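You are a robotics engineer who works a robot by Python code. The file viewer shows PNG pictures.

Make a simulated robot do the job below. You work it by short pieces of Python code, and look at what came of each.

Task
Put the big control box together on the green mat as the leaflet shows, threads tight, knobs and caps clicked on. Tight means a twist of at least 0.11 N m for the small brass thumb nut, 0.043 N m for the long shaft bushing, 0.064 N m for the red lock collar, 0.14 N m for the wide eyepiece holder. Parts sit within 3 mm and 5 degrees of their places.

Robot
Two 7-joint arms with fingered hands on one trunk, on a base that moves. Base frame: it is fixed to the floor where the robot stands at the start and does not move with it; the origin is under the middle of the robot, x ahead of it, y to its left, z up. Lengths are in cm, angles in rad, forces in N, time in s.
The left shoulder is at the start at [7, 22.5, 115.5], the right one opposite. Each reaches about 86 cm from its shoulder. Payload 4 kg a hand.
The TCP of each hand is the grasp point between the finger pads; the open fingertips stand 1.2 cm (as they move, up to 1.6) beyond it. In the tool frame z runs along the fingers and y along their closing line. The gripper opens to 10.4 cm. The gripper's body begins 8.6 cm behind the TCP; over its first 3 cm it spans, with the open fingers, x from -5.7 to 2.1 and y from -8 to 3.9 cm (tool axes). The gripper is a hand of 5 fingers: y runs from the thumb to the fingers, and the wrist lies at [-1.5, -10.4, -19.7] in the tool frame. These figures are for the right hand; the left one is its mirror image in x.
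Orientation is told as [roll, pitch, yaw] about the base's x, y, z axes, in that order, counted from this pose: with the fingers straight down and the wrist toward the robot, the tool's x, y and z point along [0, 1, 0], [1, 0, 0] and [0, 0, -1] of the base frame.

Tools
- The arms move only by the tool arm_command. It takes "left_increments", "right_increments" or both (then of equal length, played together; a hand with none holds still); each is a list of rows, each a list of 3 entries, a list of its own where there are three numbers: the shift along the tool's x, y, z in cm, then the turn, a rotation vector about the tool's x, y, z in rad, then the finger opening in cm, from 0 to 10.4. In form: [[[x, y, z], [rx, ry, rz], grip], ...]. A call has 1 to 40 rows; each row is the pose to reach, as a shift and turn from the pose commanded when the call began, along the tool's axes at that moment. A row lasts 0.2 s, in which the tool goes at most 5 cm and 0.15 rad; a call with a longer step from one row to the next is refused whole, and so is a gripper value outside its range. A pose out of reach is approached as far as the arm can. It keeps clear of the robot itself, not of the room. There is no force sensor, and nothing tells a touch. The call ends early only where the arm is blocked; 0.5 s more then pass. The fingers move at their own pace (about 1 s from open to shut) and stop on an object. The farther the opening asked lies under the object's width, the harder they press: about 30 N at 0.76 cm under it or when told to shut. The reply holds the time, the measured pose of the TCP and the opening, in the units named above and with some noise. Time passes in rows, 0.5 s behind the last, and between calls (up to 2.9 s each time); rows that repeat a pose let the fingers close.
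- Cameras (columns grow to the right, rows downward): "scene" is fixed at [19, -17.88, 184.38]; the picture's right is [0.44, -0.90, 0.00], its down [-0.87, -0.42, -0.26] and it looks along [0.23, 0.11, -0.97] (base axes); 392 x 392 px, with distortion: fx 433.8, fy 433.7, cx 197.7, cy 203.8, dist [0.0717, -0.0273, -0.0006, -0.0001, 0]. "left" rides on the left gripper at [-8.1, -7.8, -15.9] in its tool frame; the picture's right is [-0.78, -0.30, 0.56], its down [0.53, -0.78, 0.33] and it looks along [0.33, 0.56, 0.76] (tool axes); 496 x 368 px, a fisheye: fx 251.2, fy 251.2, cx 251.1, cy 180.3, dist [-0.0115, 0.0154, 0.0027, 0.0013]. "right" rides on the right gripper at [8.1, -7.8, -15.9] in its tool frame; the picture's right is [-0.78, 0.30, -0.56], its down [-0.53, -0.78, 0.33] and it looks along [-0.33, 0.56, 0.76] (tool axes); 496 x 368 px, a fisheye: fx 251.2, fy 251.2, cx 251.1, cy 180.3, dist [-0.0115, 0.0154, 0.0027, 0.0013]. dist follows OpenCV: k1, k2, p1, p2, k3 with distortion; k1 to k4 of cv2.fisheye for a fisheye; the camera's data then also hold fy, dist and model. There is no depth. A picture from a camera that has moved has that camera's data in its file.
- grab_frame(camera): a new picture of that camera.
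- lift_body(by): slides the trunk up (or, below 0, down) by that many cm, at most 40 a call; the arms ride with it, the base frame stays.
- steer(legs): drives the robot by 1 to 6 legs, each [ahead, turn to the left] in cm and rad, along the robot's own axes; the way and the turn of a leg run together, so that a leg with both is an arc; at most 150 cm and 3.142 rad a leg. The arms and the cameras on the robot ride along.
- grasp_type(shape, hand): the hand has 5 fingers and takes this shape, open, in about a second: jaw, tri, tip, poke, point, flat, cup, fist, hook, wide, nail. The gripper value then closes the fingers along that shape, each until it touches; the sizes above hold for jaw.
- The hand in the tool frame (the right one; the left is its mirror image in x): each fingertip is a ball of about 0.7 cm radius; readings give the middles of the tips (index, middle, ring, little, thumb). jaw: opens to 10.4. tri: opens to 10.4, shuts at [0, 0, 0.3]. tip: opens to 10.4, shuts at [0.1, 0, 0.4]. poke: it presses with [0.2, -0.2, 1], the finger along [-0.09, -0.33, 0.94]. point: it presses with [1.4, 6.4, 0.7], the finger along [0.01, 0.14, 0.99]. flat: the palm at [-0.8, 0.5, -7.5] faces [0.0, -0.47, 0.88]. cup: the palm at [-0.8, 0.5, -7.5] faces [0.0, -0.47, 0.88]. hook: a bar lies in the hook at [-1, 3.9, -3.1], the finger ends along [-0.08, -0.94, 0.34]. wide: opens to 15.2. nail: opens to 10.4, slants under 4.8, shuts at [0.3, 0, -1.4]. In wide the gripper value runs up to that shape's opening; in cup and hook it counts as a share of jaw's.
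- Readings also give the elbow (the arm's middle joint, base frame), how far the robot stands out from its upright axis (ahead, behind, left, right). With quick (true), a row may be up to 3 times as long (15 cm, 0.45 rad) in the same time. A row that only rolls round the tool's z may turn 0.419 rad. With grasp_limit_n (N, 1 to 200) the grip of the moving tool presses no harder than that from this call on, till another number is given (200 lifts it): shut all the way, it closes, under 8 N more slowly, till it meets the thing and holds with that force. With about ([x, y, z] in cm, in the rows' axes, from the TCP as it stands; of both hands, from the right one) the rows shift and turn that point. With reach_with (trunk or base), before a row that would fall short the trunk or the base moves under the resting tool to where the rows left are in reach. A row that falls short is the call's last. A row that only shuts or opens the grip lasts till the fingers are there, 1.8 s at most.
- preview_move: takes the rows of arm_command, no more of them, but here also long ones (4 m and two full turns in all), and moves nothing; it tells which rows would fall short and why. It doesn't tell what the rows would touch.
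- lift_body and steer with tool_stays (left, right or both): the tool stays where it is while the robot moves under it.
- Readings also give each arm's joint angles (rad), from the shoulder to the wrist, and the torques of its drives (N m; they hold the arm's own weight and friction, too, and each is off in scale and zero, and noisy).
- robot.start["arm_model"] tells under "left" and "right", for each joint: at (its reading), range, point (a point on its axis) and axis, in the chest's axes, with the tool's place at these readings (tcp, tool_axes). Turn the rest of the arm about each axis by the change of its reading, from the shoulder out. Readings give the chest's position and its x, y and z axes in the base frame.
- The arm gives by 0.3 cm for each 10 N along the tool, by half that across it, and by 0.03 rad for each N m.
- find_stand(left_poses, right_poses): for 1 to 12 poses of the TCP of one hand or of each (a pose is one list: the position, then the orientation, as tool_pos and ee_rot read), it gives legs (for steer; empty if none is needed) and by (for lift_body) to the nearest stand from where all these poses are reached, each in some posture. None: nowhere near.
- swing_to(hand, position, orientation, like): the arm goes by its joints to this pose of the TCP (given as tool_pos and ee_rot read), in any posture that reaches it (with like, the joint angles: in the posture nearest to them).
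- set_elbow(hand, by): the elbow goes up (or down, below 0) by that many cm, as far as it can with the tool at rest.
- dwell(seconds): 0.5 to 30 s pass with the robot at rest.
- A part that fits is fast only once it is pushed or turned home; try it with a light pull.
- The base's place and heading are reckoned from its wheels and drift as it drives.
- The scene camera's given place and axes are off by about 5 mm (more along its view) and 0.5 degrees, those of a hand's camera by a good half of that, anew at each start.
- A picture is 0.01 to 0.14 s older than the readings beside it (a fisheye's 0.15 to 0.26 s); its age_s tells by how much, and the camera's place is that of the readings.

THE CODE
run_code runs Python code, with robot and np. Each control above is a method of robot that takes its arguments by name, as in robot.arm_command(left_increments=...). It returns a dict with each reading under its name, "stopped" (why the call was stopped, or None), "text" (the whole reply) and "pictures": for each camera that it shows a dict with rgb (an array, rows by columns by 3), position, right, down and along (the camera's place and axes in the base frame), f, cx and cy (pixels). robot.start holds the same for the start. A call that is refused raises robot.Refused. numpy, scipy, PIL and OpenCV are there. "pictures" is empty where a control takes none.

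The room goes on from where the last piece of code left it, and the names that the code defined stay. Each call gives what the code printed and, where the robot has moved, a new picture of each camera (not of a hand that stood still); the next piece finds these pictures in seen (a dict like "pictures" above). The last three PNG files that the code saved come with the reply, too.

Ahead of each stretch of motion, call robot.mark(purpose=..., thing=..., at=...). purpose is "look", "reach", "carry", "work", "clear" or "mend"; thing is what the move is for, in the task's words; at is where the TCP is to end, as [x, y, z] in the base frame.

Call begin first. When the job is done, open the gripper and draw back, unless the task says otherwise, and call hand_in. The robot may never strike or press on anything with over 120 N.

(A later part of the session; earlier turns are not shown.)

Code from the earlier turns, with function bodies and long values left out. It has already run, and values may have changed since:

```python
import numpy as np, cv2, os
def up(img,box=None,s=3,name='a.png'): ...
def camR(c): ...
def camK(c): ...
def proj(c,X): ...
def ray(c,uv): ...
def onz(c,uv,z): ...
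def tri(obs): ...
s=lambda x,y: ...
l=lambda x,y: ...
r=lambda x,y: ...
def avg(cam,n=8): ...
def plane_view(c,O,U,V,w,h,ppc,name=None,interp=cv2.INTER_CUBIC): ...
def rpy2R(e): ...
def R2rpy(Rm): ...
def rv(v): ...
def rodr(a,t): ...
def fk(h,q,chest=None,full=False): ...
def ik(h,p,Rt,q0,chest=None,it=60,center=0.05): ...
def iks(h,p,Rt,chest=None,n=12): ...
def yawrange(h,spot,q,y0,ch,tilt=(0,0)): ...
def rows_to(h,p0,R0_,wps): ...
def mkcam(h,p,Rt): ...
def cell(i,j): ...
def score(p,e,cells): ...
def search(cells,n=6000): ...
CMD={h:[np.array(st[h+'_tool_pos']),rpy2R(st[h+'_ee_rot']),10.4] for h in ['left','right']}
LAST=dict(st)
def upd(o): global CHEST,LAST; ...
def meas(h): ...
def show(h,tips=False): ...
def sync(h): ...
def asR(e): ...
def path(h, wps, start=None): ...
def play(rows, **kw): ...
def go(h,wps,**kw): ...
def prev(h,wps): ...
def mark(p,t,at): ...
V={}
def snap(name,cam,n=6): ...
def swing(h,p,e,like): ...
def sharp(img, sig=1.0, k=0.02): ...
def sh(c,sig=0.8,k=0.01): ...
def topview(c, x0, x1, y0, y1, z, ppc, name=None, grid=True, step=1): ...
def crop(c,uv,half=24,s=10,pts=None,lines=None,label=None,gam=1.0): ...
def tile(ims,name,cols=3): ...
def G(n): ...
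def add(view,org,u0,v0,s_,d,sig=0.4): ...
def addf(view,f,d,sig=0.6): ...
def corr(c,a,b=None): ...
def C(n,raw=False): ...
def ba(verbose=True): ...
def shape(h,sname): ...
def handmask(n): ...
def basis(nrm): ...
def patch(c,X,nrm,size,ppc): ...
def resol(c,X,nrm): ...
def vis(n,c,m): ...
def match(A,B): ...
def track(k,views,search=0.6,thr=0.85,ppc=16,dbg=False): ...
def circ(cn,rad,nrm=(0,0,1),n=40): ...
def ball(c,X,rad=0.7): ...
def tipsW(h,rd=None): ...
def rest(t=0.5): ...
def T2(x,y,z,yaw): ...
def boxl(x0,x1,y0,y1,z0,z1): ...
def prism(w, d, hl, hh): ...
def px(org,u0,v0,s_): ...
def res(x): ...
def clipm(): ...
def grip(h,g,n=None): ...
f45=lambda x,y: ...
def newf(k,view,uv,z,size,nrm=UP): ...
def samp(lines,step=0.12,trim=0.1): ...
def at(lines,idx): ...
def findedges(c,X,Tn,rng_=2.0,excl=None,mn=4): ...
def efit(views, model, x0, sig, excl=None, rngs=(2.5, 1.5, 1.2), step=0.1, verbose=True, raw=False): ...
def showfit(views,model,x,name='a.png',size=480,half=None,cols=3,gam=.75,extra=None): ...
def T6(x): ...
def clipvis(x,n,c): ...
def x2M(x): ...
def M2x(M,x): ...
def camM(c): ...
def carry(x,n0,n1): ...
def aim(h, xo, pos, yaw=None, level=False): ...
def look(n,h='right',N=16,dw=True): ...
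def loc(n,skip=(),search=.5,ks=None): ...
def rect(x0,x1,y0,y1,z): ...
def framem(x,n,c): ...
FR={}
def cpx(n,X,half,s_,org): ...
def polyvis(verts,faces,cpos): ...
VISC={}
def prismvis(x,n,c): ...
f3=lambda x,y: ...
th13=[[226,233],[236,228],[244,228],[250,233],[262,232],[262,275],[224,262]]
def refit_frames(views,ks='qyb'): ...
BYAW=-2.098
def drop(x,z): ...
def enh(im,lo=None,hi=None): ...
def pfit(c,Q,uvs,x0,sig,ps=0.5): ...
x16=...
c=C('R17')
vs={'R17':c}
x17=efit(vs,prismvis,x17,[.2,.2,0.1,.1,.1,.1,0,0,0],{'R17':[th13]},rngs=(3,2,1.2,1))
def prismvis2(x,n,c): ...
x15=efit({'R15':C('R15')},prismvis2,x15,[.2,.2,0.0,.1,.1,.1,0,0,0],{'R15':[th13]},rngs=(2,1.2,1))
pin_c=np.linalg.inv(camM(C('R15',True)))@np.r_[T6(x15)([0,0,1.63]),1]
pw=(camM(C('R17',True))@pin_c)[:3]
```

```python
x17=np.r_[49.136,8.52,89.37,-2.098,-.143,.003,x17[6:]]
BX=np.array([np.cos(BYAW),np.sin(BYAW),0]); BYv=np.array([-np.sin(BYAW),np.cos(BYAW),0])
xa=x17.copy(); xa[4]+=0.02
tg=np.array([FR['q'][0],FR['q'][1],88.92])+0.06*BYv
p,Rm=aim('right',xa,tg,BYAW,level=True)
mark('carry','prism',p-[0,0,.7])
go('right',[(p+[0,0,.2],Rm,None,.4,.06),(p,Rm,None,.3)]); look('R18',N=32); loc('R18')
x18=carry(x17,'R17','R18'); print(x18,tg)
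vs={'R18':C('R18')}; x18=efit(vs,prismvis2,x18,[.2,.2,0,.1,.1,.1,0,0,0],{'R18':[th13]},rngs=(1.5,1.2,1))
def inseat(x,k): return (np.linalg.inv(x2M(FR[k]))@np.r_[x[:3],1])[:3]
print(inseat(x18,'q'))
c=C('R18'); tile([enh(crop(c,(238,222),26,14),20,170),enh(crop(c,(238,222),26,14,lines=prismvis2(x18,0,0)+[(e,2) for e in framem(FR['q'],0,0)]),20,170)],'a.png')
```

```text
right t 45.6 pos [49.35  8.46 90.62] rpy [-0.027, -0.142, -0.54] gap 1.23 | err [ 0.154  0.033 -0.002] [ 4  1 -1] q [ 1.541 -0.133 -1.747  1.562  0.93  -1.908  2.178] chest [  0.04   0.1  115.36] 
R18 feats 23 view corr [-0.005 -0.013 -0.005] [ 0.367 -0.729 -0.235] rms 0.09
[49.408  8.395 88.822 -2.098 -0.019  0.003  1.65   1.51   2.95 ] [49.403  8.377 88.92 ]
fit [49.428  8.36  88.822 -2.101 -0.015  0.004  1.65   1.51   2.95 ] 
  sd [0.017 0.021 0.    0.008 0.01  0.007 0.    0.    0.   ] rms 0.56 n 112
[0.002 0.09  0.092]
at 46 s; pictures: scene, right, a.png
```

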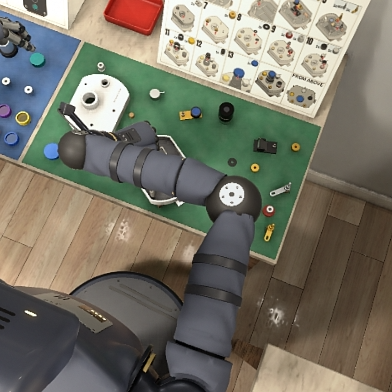

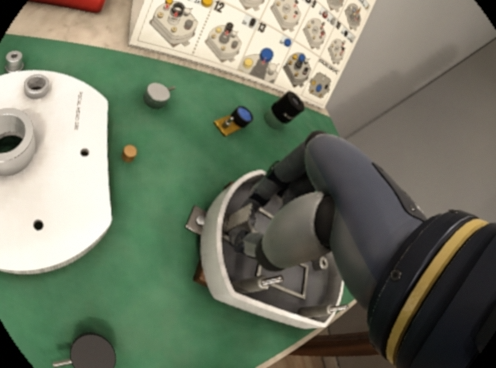

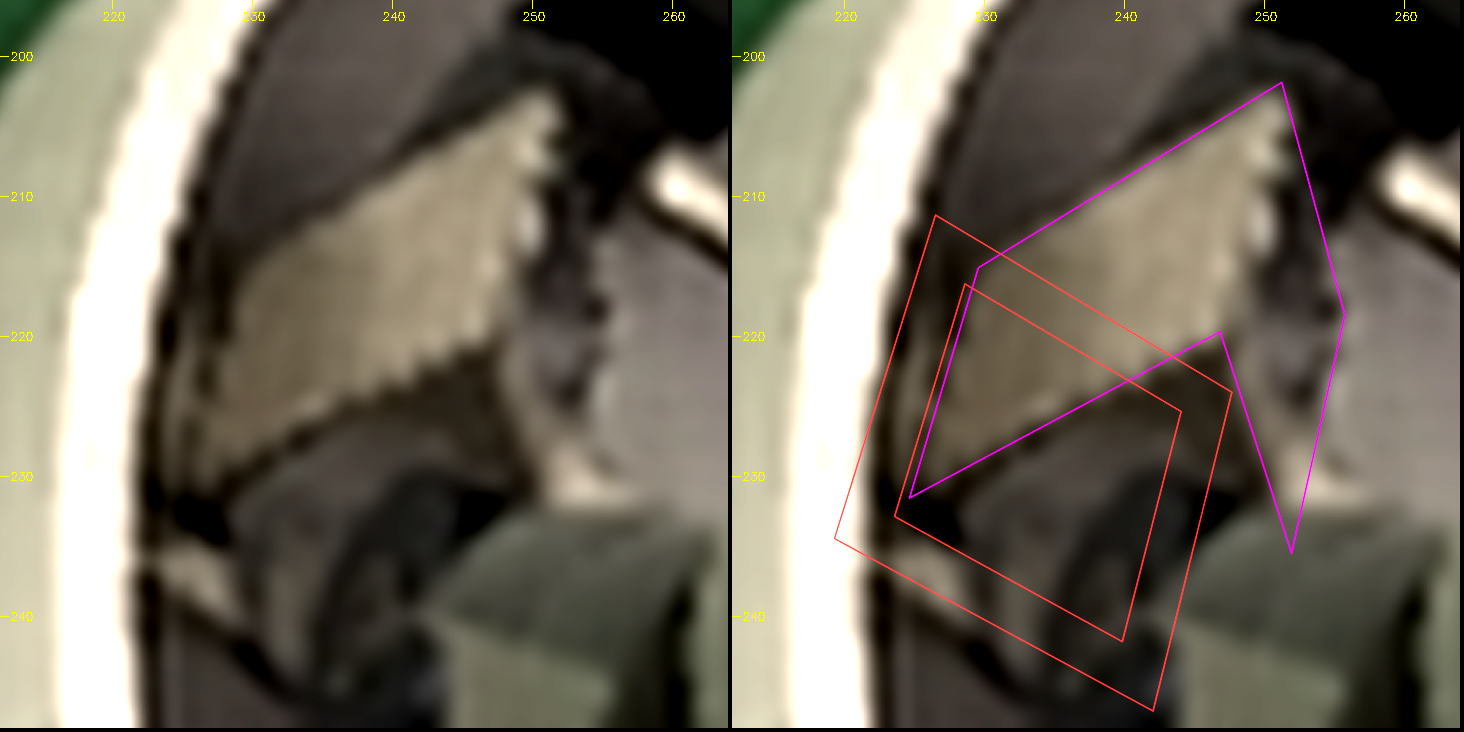

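```python
def slip(n0,n1,box):
    u0,v0,u1,v1=box; A=V[n0]['rgbf']; B=V[n1]['rgbf']
    A=cv2.resize(A[v0:v1,u0:u1],None,fx=4,fy=4,interpolation=cv2.INTER_CUBIC); B=cv2.resize(B[v0-4:v1+4,u0-4:u1+4],None,fx=4,fy=4,interpolation=cv2.INTER_CUBIC)
    s_,m=match(A,B); return None if s_ is None else (s_/4,round(m,3))
tq0=np.array(LAST['right_joint torques'])
go('right',[(CMD['right'][0]-[0,0,.35],None,None,.15)]); look('R19',N=32); loc('R19'); print(np.array(LAST['right_joint torques'])-tq0)
x19=carry(x18,'R18','R19'); print(inseat(x19,'q'),slip('R18','R19',(236,199,254,224)))
tile([enh(crop(C(n),(238,222),26,14),20,170) for n in ['R18','R19']],'a.png')
```

```text
right t 47.0 pos [49.32  8.42 90.52] rpy [-0.024, -0.144, -0.54] gap 1.29 | err [ 0.124 -0.007  0.248] [ 6 -2  0] q [ 1.482 -0.126 -1.702  1.56   0.857 -1.946  2.145] chest [ -0.09  -0.05 115.61] 
R19 feats 22 view corr [-0.027 -0.021  0.031] [ 0.462 -0.592 -0.724] rms 0.08
[-2.57  0.56 -1.44  0.11  0.54  0.23 -0.09]
[0.002 0.063 0.001] (array([ 1.219, -0.712]), 0.971)
at 47 s; pictures: scene, a.png
```

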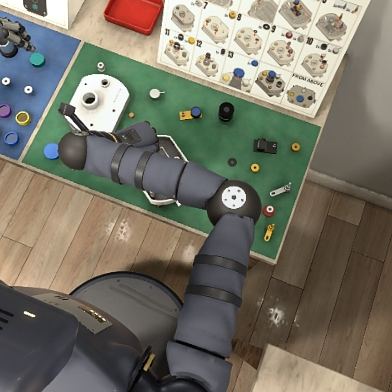

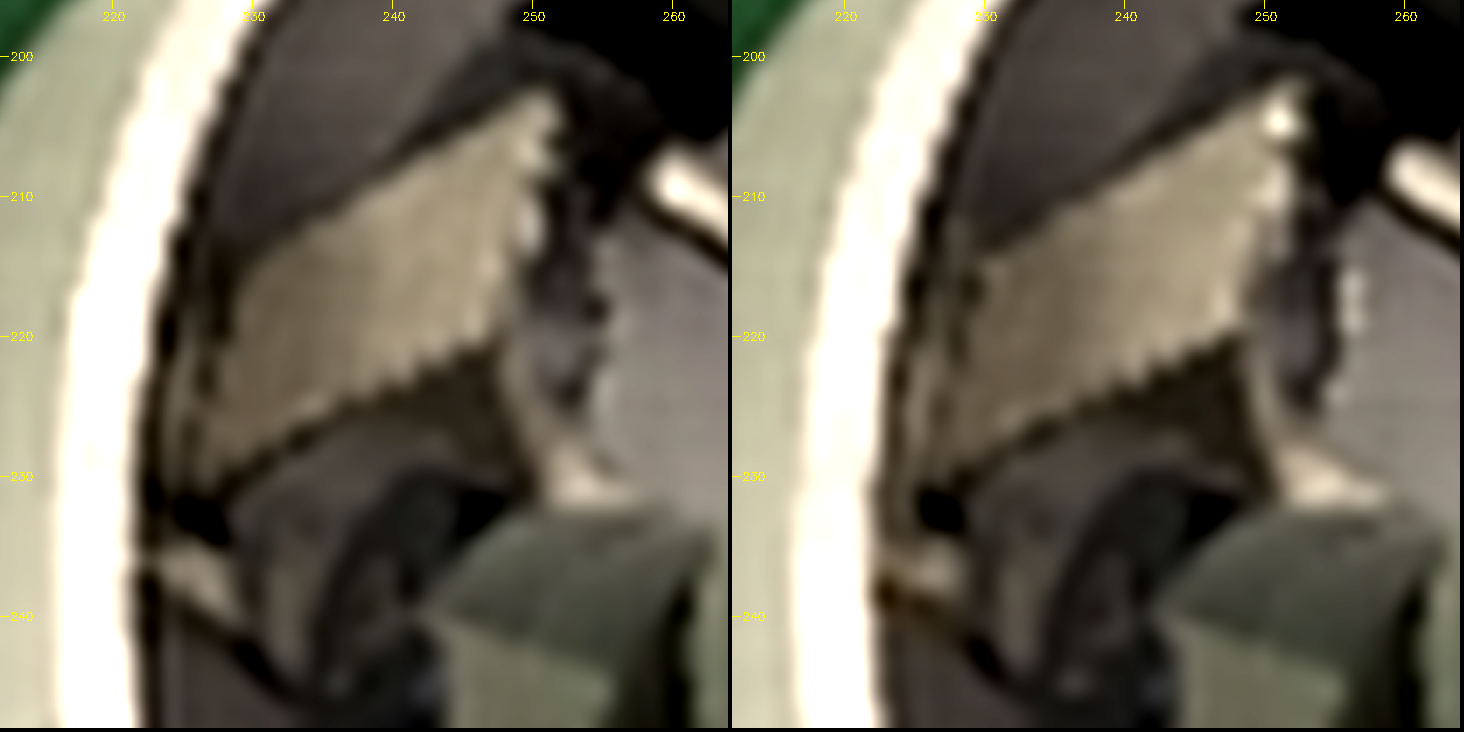

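```python
def rectv(n,x,half,ppc,lines=None,lo=None,hi=None,z=None):
    c=C(n); M=x2M(x); o=M[:3,3].copy()
    if z is not None: o[2]=z
    im=plane_view(c,o-half*M[:3,0]+half*M[:3,1],M[:3,0],-M[:3,1],2*half,2*half,ppc,None,cv2.INTER_LANCZOS4)
    im=(enh(im,lo,hi) if lo is not None else im).copy()
    for ln in lines or []:
        col=(255,0,255)
        if isinstance(ln,tuple): ln,col=ln
        q=np.array(ln)[:,:2]; q=np.c_[(q[:,0]+half)*ppc,(half-q[:,1])*ppc]; cv2.polylines(im,[np.round(q*16).astype(np.int32)],False,col,1,cv2.LINE_AA,4)
    cv2.putText(im,n,(5,15),0,.5,(255,255,0),1); return im
ln=rect(-.83,.83,-.83,.83,0)+rect(-1.15,1.15,-1.15,1.15,0)
tile([rectv(n,FR['q'],1.8,105,ln,10,190 if n in('R5','R6') else 150) for n in ['R5','R6','R14','R15','R16b','R17','R18','R19']],'a.png',4)
tile([rectv(n,FR['q'],1.8,105,None,10,190 if n in('R5','R6') else 150) for n in ['R5','R6','R14','R15','R16b','R17','R18','R19']],'b.png',4)
```

```text
at 47 s; pictures: a.png, b.png
```

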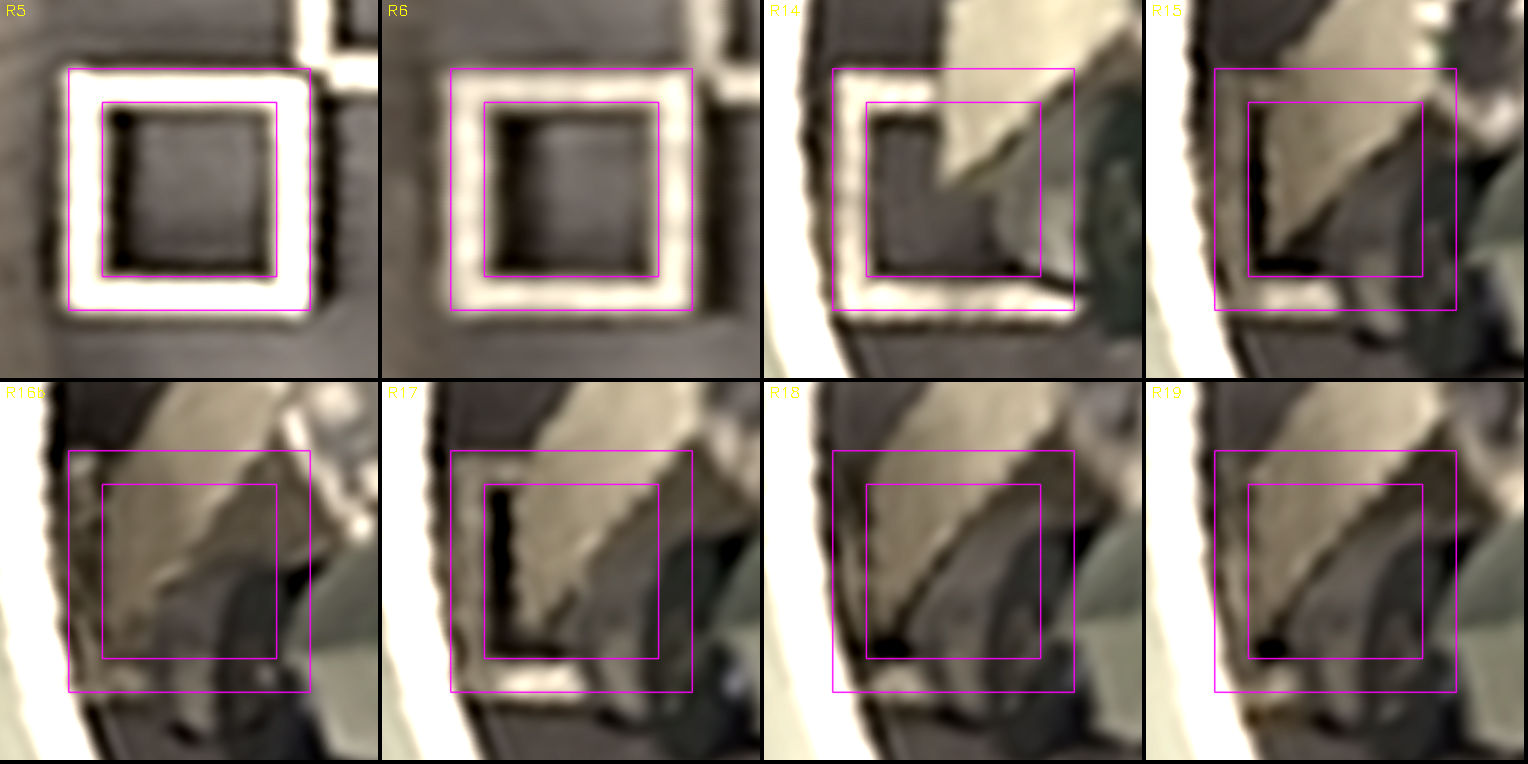

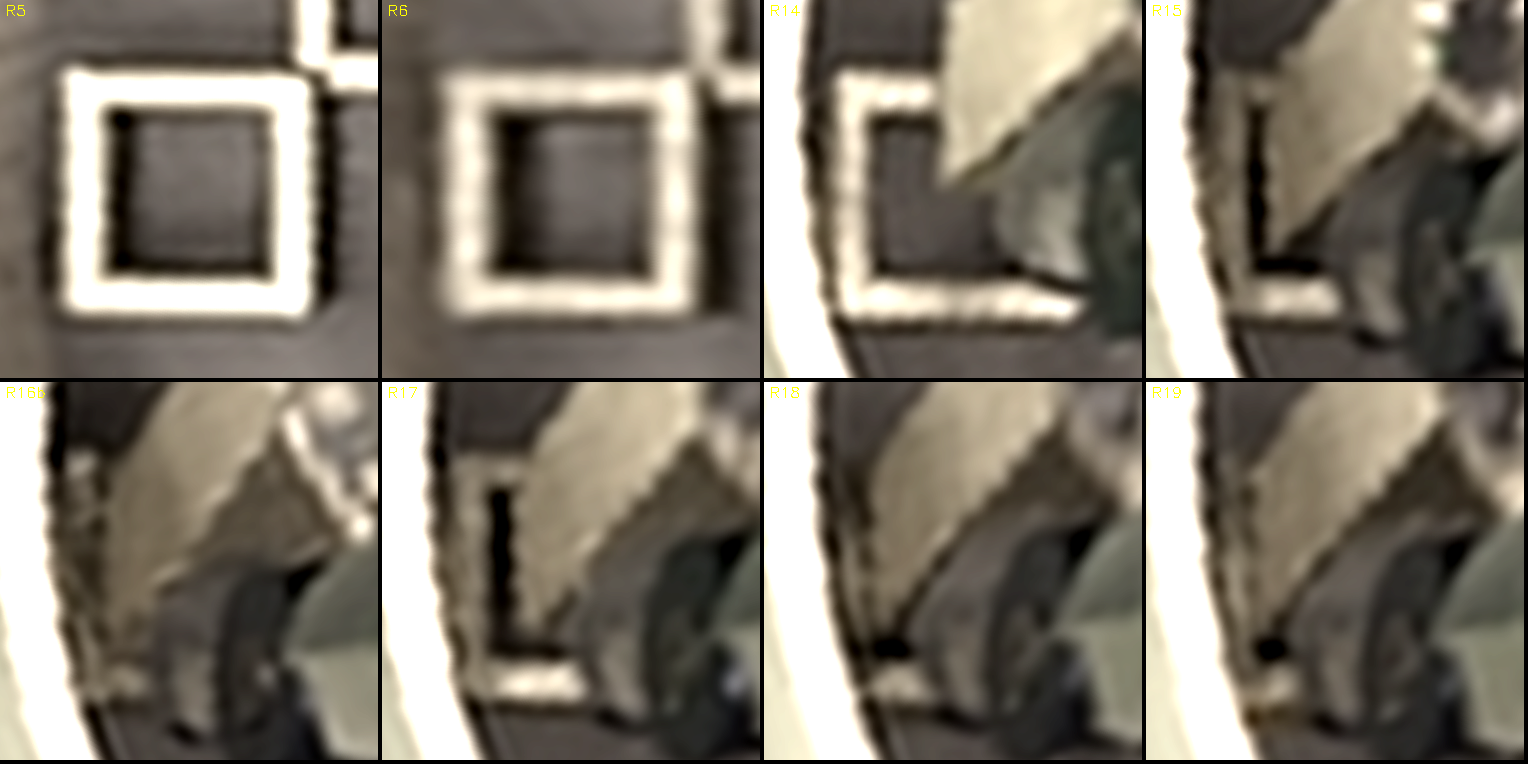

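```python
mark('mend','prism',CMD['right'][0]-0.14*BYv)
p=CMD['right'][0].copy()
go('right',[(p+[0,0,.42],None,None,.25),(p+[0,0,.42]-.14*BYv,None,None,.1)]); look('R20',N=32); loc('R20')
x20=carry(x18,'R18','R20'); print(inseat(x20,'q'),slip('R18','R20',(236,199,254,224)))
tile([rectv(n,FR['q'],1.8,130,l_,10,150) for l_ in (ln,None) for n in ['R18','R19','R20']],'a.png',3)
```

```text
right t 48.5 pos [49.28  8.51 90.64] rpy [-0.029, -0.14, -0.54] gap 1.25 | err [ 0.205  0.013 -0.052] [ 4  4 -1] q [ 1.484 -0.129 -1.698  1.56   0.862 -1.951  2.143] chest [ -0.01  -0.06 115.51] 
R20 feats 22 view corr [ 0.021  0.023 -0.017] [-0.89  -0.041 -0.51 ] rms 0.07
[-0.043 -0.038  0.115] (array([0.215, 0.464]), 0.975)
at 49 s; pictures: scene, a.png
```

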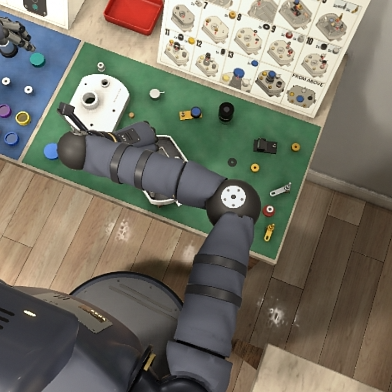

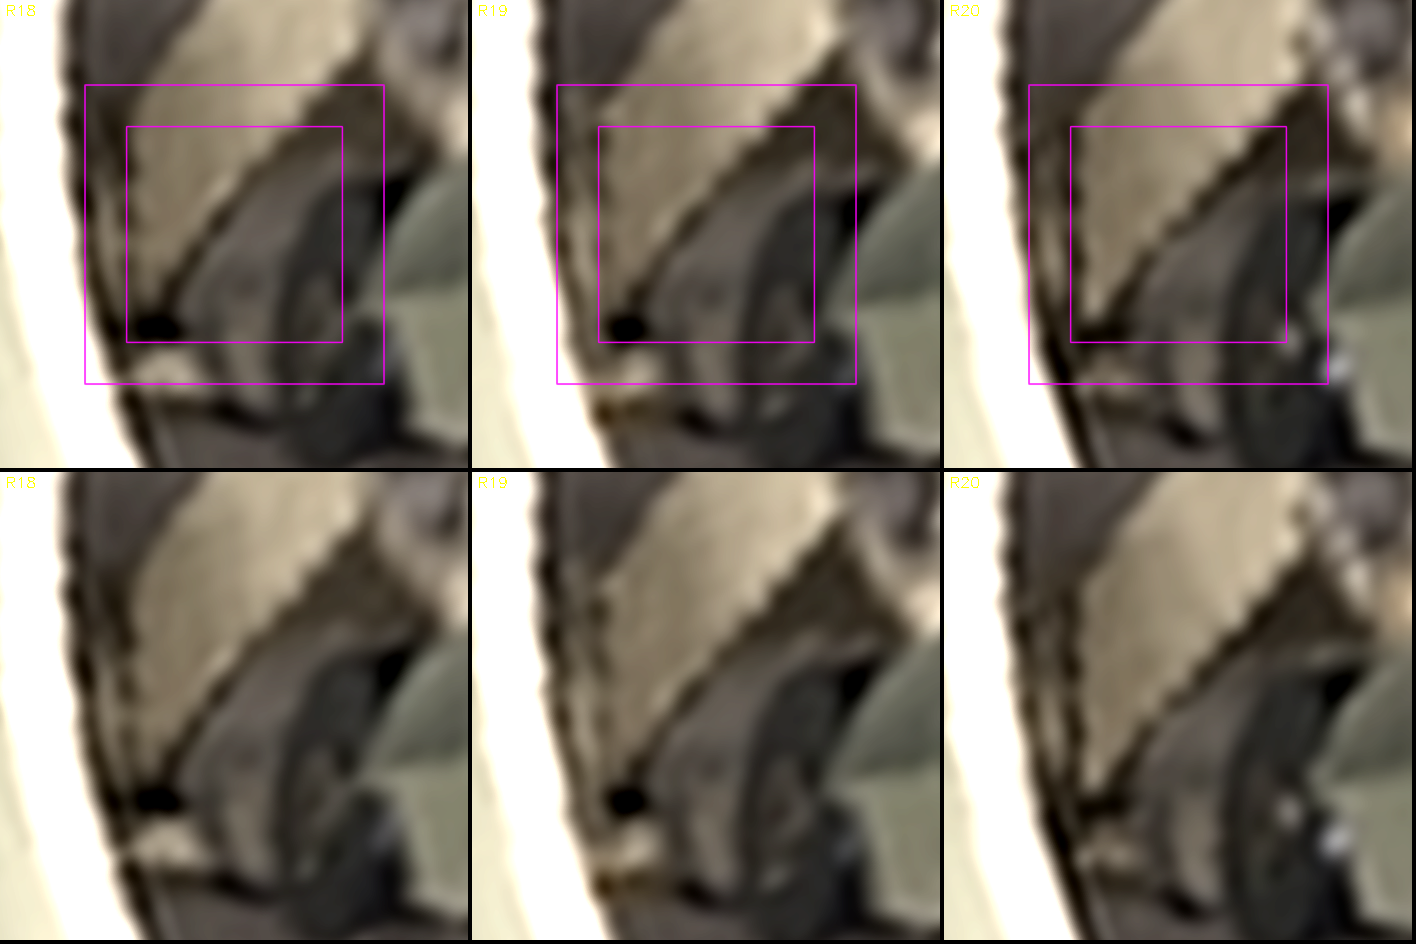

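```python
tq0=np.array(LAST['right_joint torques'])
go('right',[(CMD['right'][0]-[0,0,.4],None,None,.15)]); look('R21',N=32); loc('R21'); print(np.array(LAST['right_joint torques'])-tq0)
x21=carry(x18,'R18','R21'); print(inseat(x21,'q'),slip('R20','R21',(236,199,254,224)))
tile([rectv(n,FR['q'],1.8,130,l_,10,150) for l_ in (ln,None) for n in ['R19','R20','R21']],'a.png',3)
```

```text
right t 49.9 pos [49.02  8.58 90.25] rpy [-0.029, -0.141, -0.54] gap 1.25 | err [-0.055  0.083 -0.042] [ 3  3 -1] q [ 1.477 -0.129 -1.703  1.559  0.855 -1.948  2.149] chest [ -0.01  -0.06 115.51] 
R21 feats 21 view corr [-0.026  0.053 -0.033] [-0.578  0.357  0.667] rms 0.07
[ 0.47 -0.49  0.32 -0.04 -0.01 -0.06 -0.04]
[-0.014 -0.095 -0.264] (array([ 0.212, -0.148]), 0.959)
at 50 s; pictures: scene, right, a.png
```

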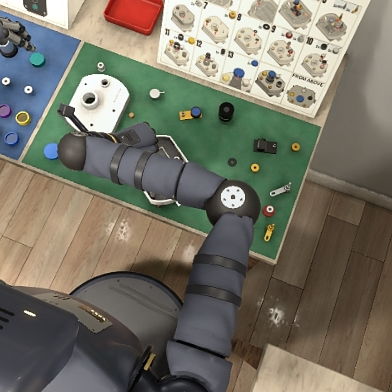

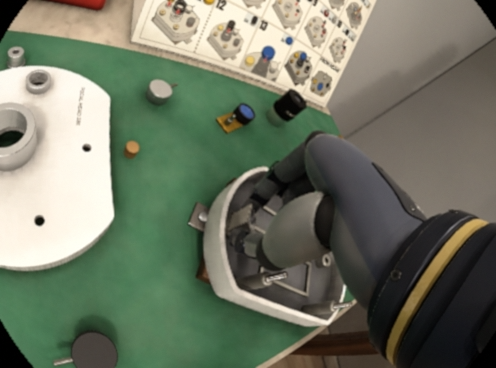

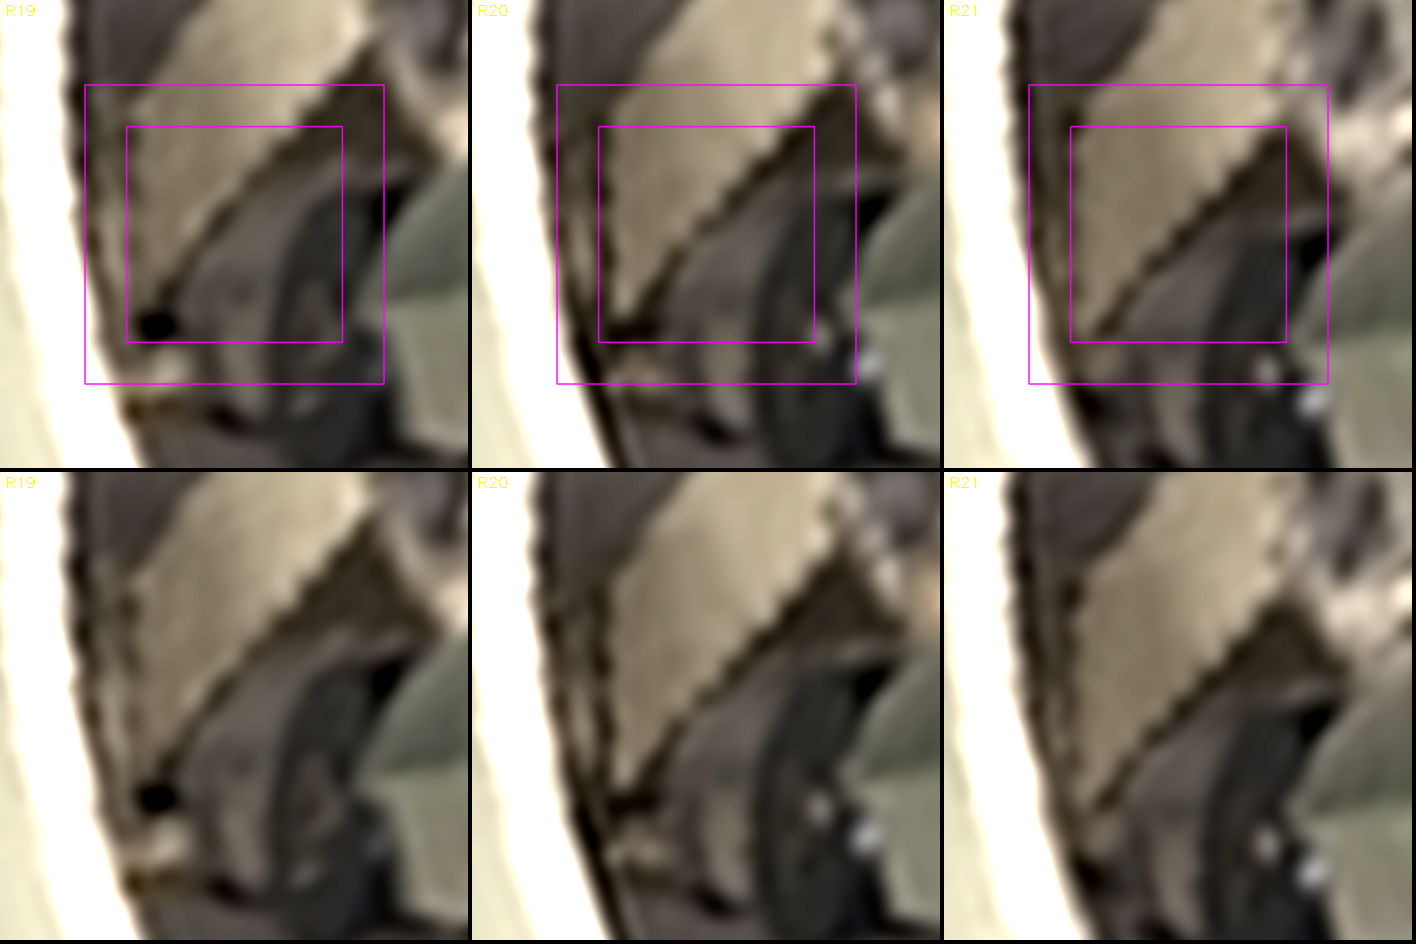

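```python
mark('work','prism',CMD['right'][0]-[0,0,.55])
go('right',[(CMD['right'][0]-[0,0,.6],None,None,.2)]); look('R22',N=16); loc('R22'); print(np.array(LAST['right_joint torques'])-tq0)
x22=carry(x18,'R18','R22'); print(inseat(x22,'q'),slip('R21','R22',(236,199,254,224)))
tile([rectv(n,FR['q'],1.8,130,ln,10,150) for n in ['R21','R22']],'a.png',3)
```

```text
right t 51.5 pos [49.07  8.64 89.82] rpy [-0.027, -0.143, -0.538] gap 1.22 | err [-0.005  0.143  0.128] [4 0 1] q [ 1.47  -0.129 -1.709  1.557  0.848 -1.943  2.15 ] chest [ -0.06  -0.06 115.52] 
R22 feats 21 view corr [-0.018  0.003  0.06 ] [-0.788 -0.057  0.71 ] rms 0.06
[-1.74  0.81 -1.25 -0.18  0.36  0.16 -0.04]
[-0.032 -0.123 -0.611] (array([ 0.487, -0.432]), 0.885)
at 52 s; pictures: scene, right, a.png
```

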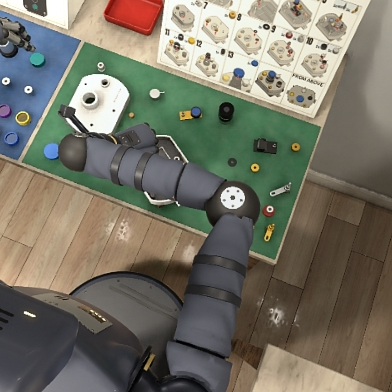

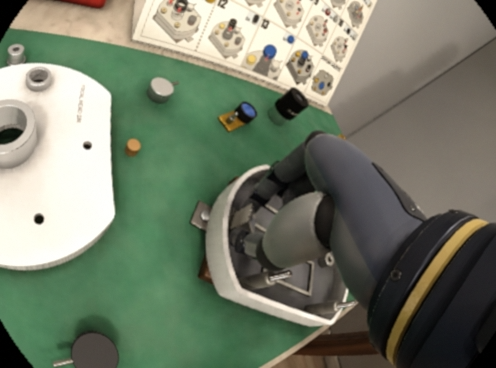

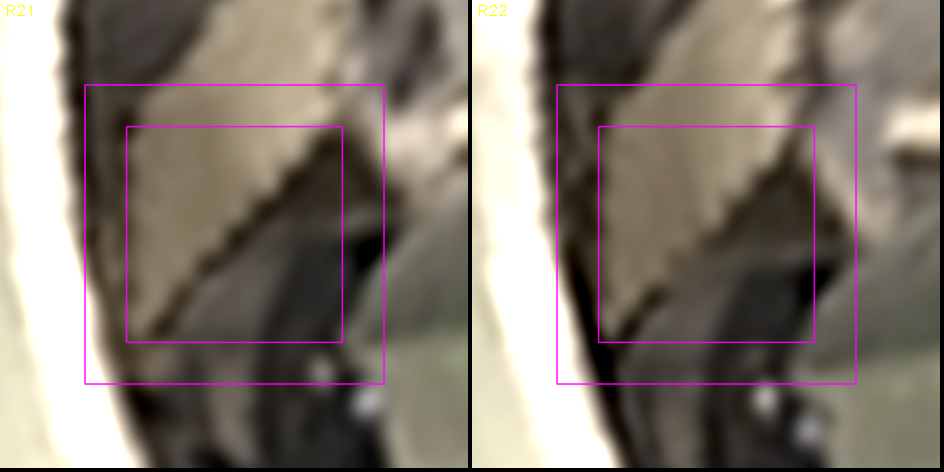

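```python
p=CMD['right'][0].copy()
mark('clear','prism',p+[0,0,5])
go('right',[(p+[0,0,.1],None,2.4),(p+[0,0,.1],None,2.4),(p+[0,0,1.5],None,2.4,.7),(p+[0.3,-.2,5.3],(0,0,-.5),2.4,1.8)]); look('R23'); loc('R23')
xq=np.r_[FR['q'][0],FR['q'][1]+0.03,88.15,BYAW,0,0,1.65,1.51,2.95]
vs={'R23':C('R23')}; xq=efit(vs,prismvis,xq,[.05,.05,.2,.05,.05,.05,0,0,0],rngs=(1.5,1.2,1))
showfit(vs,prismvis,xq,'b.png',size=600,half=30)
tile([crop(C(n),proj(C(n),[62.6,-16.5,87]),hf,250/hf,label=n,gam=.55) for n,hf in [('R2c',34),('R3',38),('R5',30),('R6',26),('R0',16),('S0',16)]],'a.png')
tile([crop(C(n),proj(C(n),[63.4,3.8,87]),hf,250/hf,label=n,gam=.75) for n,hf in [('R2c',40),('R3',46),('R5',30),('R12',50),('R14',28),('R22',28)]],'c.png')
```

```text
right t 53.8 pos [49.42  8.33 95.05] rpy [0.0, 0.0, -0.496] gap 2.4 | err [0.045 0.033 0.058] [0 0 4] q [ 1.593 -0.044 -1.606  1.604  1.035 -1.873  2.066] chest [  0.1    0.01 115.14] 
R23 feats 25 view corr [-0.056  0.05  -0.002] [-0.585 -0.017 -1.048] rms 0.06
fit [49.296  8.465 87.789 -2.105 -0.063  0.054  1.65   1.51   2.95 ] 
  sd [0.016 0.035 0.079 0.009 0.008 0.006 0.    0.    0.   ] rms 0.62 n 138
at 54 s; pictures: scene, right, b.png, a.png, c.png
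```

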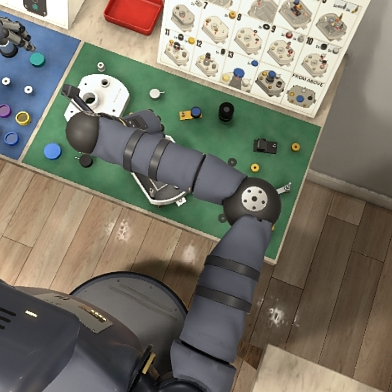

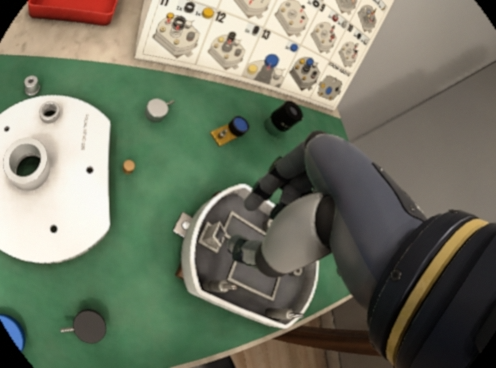

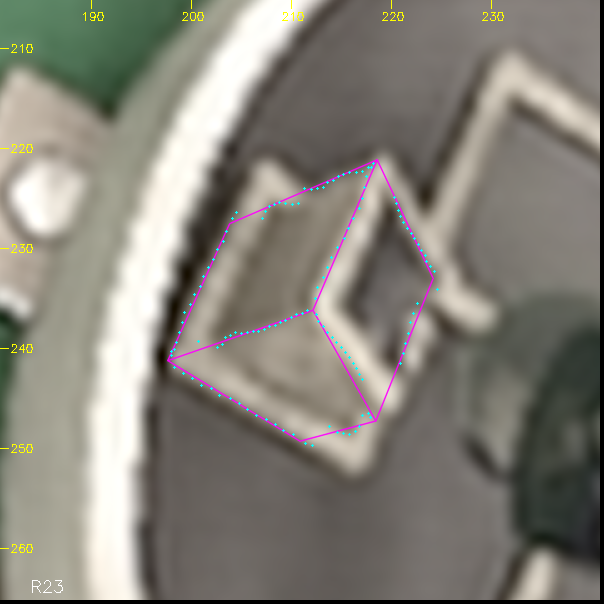

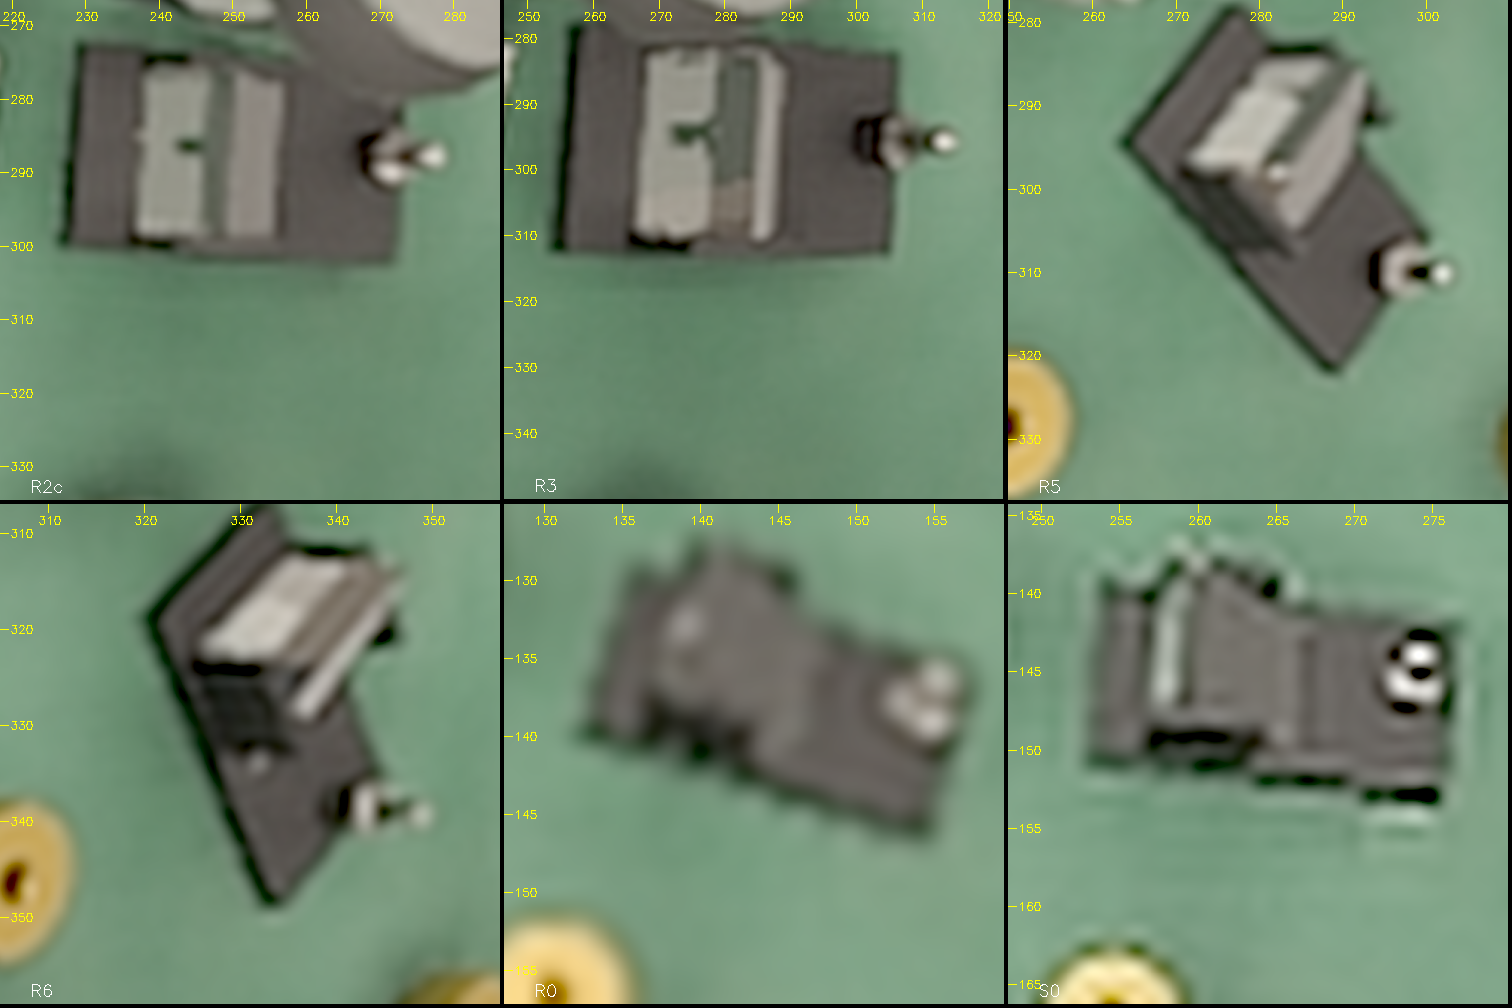

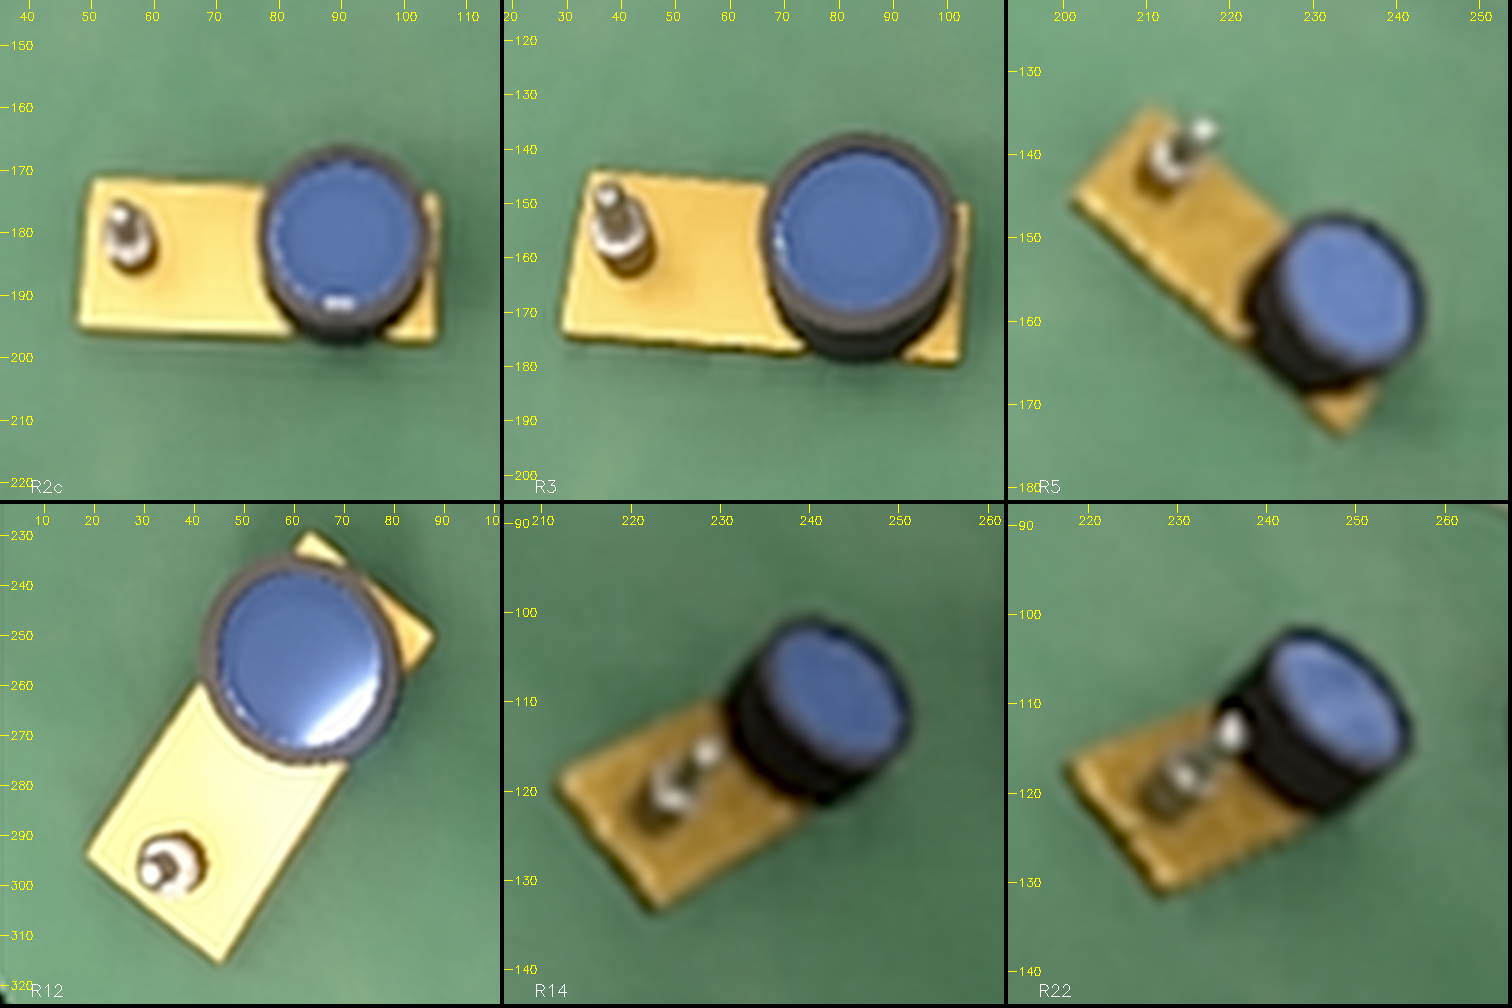

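```python
def tp(d):
    X,e=tri([(C(n,True),np.array(uv)) for n,uv in d.items()]); return X,np.abs(e).max()
def tiles(spec,X,size=500,cols=3):
    return {n:cpx(n,X,hf,size/2/hf,((size+4)*(i%cols),(size+4)*(i//cols))) for i,(n,hf) in enumerate(spec)}
F=tiles([('R2c',34),('R3',38),('R5',30),('R6',26),('R0',16),('S0',16)],[62.6,-16.5,87])
def tpp(name,**d):
    X,e=tp({n:F[n](*xy) for n,xy in d.items()}); print(name,X,e); return X
k1=tpp('corner near-left',R2c=(63,245),R3=(553,252),R5=(1122,143),R6=(145,620))
k2=tpp('corner near-right',R2c=(396,264),R3=(889,253),R5=(1334,375),R6=(273,908))
k3=tpp('corner far-left',R2c=(78,43),R5=(1233,6))
k4=tpp('corner far-right',R3=(897,53),R5=(1432,235))
pt=tpp('post top',R2c=(432,157),R3=(945,142),R5=(1442,273),R6=(420,813))
ps=tpp('post shoulder',R2c=(393,158),R3=(900,141),R5=(1405,270),R6=(374,808))
b1=tpp('block a',R2c=(137,236),R3=(637,234),R5=(1183,162),R6=(197,657))
b2=tpp('block b',R2c=(207,238),R3=(708,236),R5=(1233,174),R6=(258,662))
b3=tpp('block ridge',R2c=(225,238),R3=(752,238),R5=(1265,185),R6=(288,710))
b4=tpp('block c',R2c=(276,237),R3=(772,240),R5=(1295,226),R6=(308,718))
b5=tpp('block ridge far',R2c=(235,70),R3=(760,55),R5=(1345,60),R6=(392,563))
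F=tiles([('R2c',40),('R3',46),('R5',30),('R12',50),('R14',28),('R22',28)],[63.4,3.8,87])
y1=tpp('y corner',R2c=(78,324),R3=(561,331),R5=(1070,200),R12=(220,963),R14=(656,912),R22=(1164,897))
y2=tpp('y corner2',R2c=(93,178),R3=(591,169),R5=(1155,103),R12=(86,855),R14=(556,778),R22=(1065,763))
y3=tpp('y corner3',R2c=(436,342),R3=(960,363),R5=(1345,438),R12=(434,636))
yt=tpp('y post top',R2c=(120,215),R3=(608,197),R5=(1204,130),R12=(152,873),R14=(708,752),R22=(1231,733))
ys=tpp('y post sh',R2c=(127,240),R3=(618,228),R5=(1172,160),R12=(170,864),R14=(677,792),R22=(1187,776))
yl=tpp('y lens',R2c=(342,230),R3=(858,229),R5=(1350,290),R12=(298,657),R14=(838,695),R22=(1338,695))
```

```text
corner near-left [ 61.666 -14.166  86.226] 0.4
corner near-right [ 63.448 -19.396  86.4  ] 0.4
corner far-left [ 64.372 -13.207  86.282] 0.4
corner far-right [ 66.288 -18.504  86.333] 0.1
post top [ 64.744 -18.178  88.11 ] 0.2
post shoulder [ 64.735 -18.146  87.308] 0.4
block a [ 62.187 -14.863  86.681] 0.8
block b [ 62.32  -15.09   87.685] 2.3
block ridge [ 62.47  -15.519  87.911] 1.8
block c [ 62.649 -15.994  88.027] 1.5
block ridge far [ 64.406 -14.285  88.444] 1.5
y corner [61.077  5.376 86.305] 0.8
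y corner2 [62.908  6.621 86.397] 0.5
y corner3 [64.143  0.89  86.32 ] 0.4
y post top [62.422  5.305 88.12 ] 0.4
y post sh [62.405  5.318 87.187] 0.8
y lens [64.248  2.695 87.688] 0.5
at 54 s; pictures: none, as the robot has not moved
```

```python
def platem(x,n,c):
    a,b,t=x[6:9]; T=T6(x); M=x2M(x); cl=M[:3,:3].T@(c['position']-M[:3,3]); E=[]
    for (p0,p1,facing) in [((-a,-b),(a,-b),cl[1]<-b),((a,-b),(a,b),cl[0]>a),((a,b),(-a,b),cl[1]>b),((-a,b),(-a,-b),cl[0]<-a)]:
        z=0 if (facing and x[9]>0) else t
        E.append(T([p0+(z,),p1+(z,)]))
    return E
ZM=86.16
cn=(k1+k4)/2; d=k2-k1
vs={n:C(n) for n in ['R2c','R3','R5','R6','R9']}
ex={'R2c':[[[236,265],[290,265],[290,292],[266,292],[266,280],[236,280]]],'R3':[[[250,270],[292,270],[292,283],[250,283]],[[300,290],[315,290],[315,301],[300,301]]],'R5':[[[280,280],[296,283],[296,294],[282,290]],[[294,305],[305,305],[305,315],[294,315]]],'R6':[[[334,309],[350,309],[348,324],[340,326]],[[340,334],[352,334],[352,343],[340,343]]]}
ex['R9']=[np.array(p_)+(proj(C('R9'),k1)-proj(C('R6'),k1)) for p_ in ex['R6']]
xb=efit(vs,platem,[cn[0],cn[1],ZM,np.arctan2(d[1],d[0]),0,0,2.77,1.47,.2,1],[.2,.2,.05,.05,0,0,.1,.1,.03,0],ex,rngs=(1.5,1.2,1))
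showfit(vs,platem,xb,'a.png',size=400,gam=.55)
M=x2M(xb); loc_=lambda M,X: (np.linalg.inv(M)@np.r_[X,1])[:3]
for nme,X in dict(pt=pt,ps=ps,b1=b1,b2=b2,b3=b3,b4=b4,b5=b5).items(): print(nme,loc_(M,X))
ims=[]
for n in ['R5','R6','R9','R0','S0','R11']:
    im=plane_view(C(n),T6(xb)([-3.2,-1.2,3.2]),M[:3,0],[0,0,-1],6.4,3.6,75,None,cv2.INTER_LANCZOS4); im=enh(im,10,150).copy()
    for k in range(-3,4): cv2.line(im,(int((k+3.2)*75),0),(int((k+3.2)*75),270),(255,255,0),1)
    for k in range(0,4): cv2.line(im,(0,int((3.2-k)*75)),(480,int((3.2-k)*75)),(255,255,0),1)
    ims.append(im)
tile(ims,'b.png')
cn=(y2+y3)/2; d=y1-y3
vs={n:C(n) for n in ['R2c','R3','R5','R12','R14']}
ex={n:[proj(C(n),np.vstack([circ(yl,1.35),circ(yl-[0,0,1.3],1.35)]))[cv2.convexHull(proj(C(n),np.vstack([circ(yl,1.35),circ(yl-[0,0,1.3],1.35)])).astype(np.float32),returnPoints=False).ravel()]] for n in vs}
xy=efit(vs,platem,[cn[0],cn[1],ZM,np.arctan2(d[1],d[0]),0,0,2.7,1.1,.2,0],[.2,.2,.05,.05,0,0,.1,.1,.03,0],ex,rngs=(1.5,1.2,1))
showfit(vs,platem,xy,'c.png',size=400)
for nme,X in dict(yt=yt,ys=ys,yl=yl).items(): print(nme,loc_(x2M(xy),X))
```

```text
fit [ 63.96  -16.313  86.177  -1.245   0.      0.      2.841   1.521   0.243   1.   ] 
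  sd [0.008 0.009 0.01  0.002 0.    0.    0.01  0.006 0.019 0.   ] rms 0.43 n 576
pt [2.017 0.146 1.933]
ps [1.984 0.147 1.131]
b1 [-1.941 -1.215  0.504]
b2 [-1.684 -1.163  1.508]
b3 [-1.23  -1.157  1.734]
b4 [-0.723 -1.14   1.85 ]
b5 [-1.779  1.072  2.267]
fit [63.522  3.767 86.182  2.172  0.     0.     2.695  1.09   0.208  0.   ] 
  sd [0.004 0.004 0.027 0.002 0.    0.    0.004 0.003 0.026 0.   ] rms 0.39 n 466
yt [1.89  0.037 1.938]
ys [1.911 0.044 1.004]
yl [-1.294  0.007  1.505]
at 54 s; pictures: a.png, b.png, c.png
```

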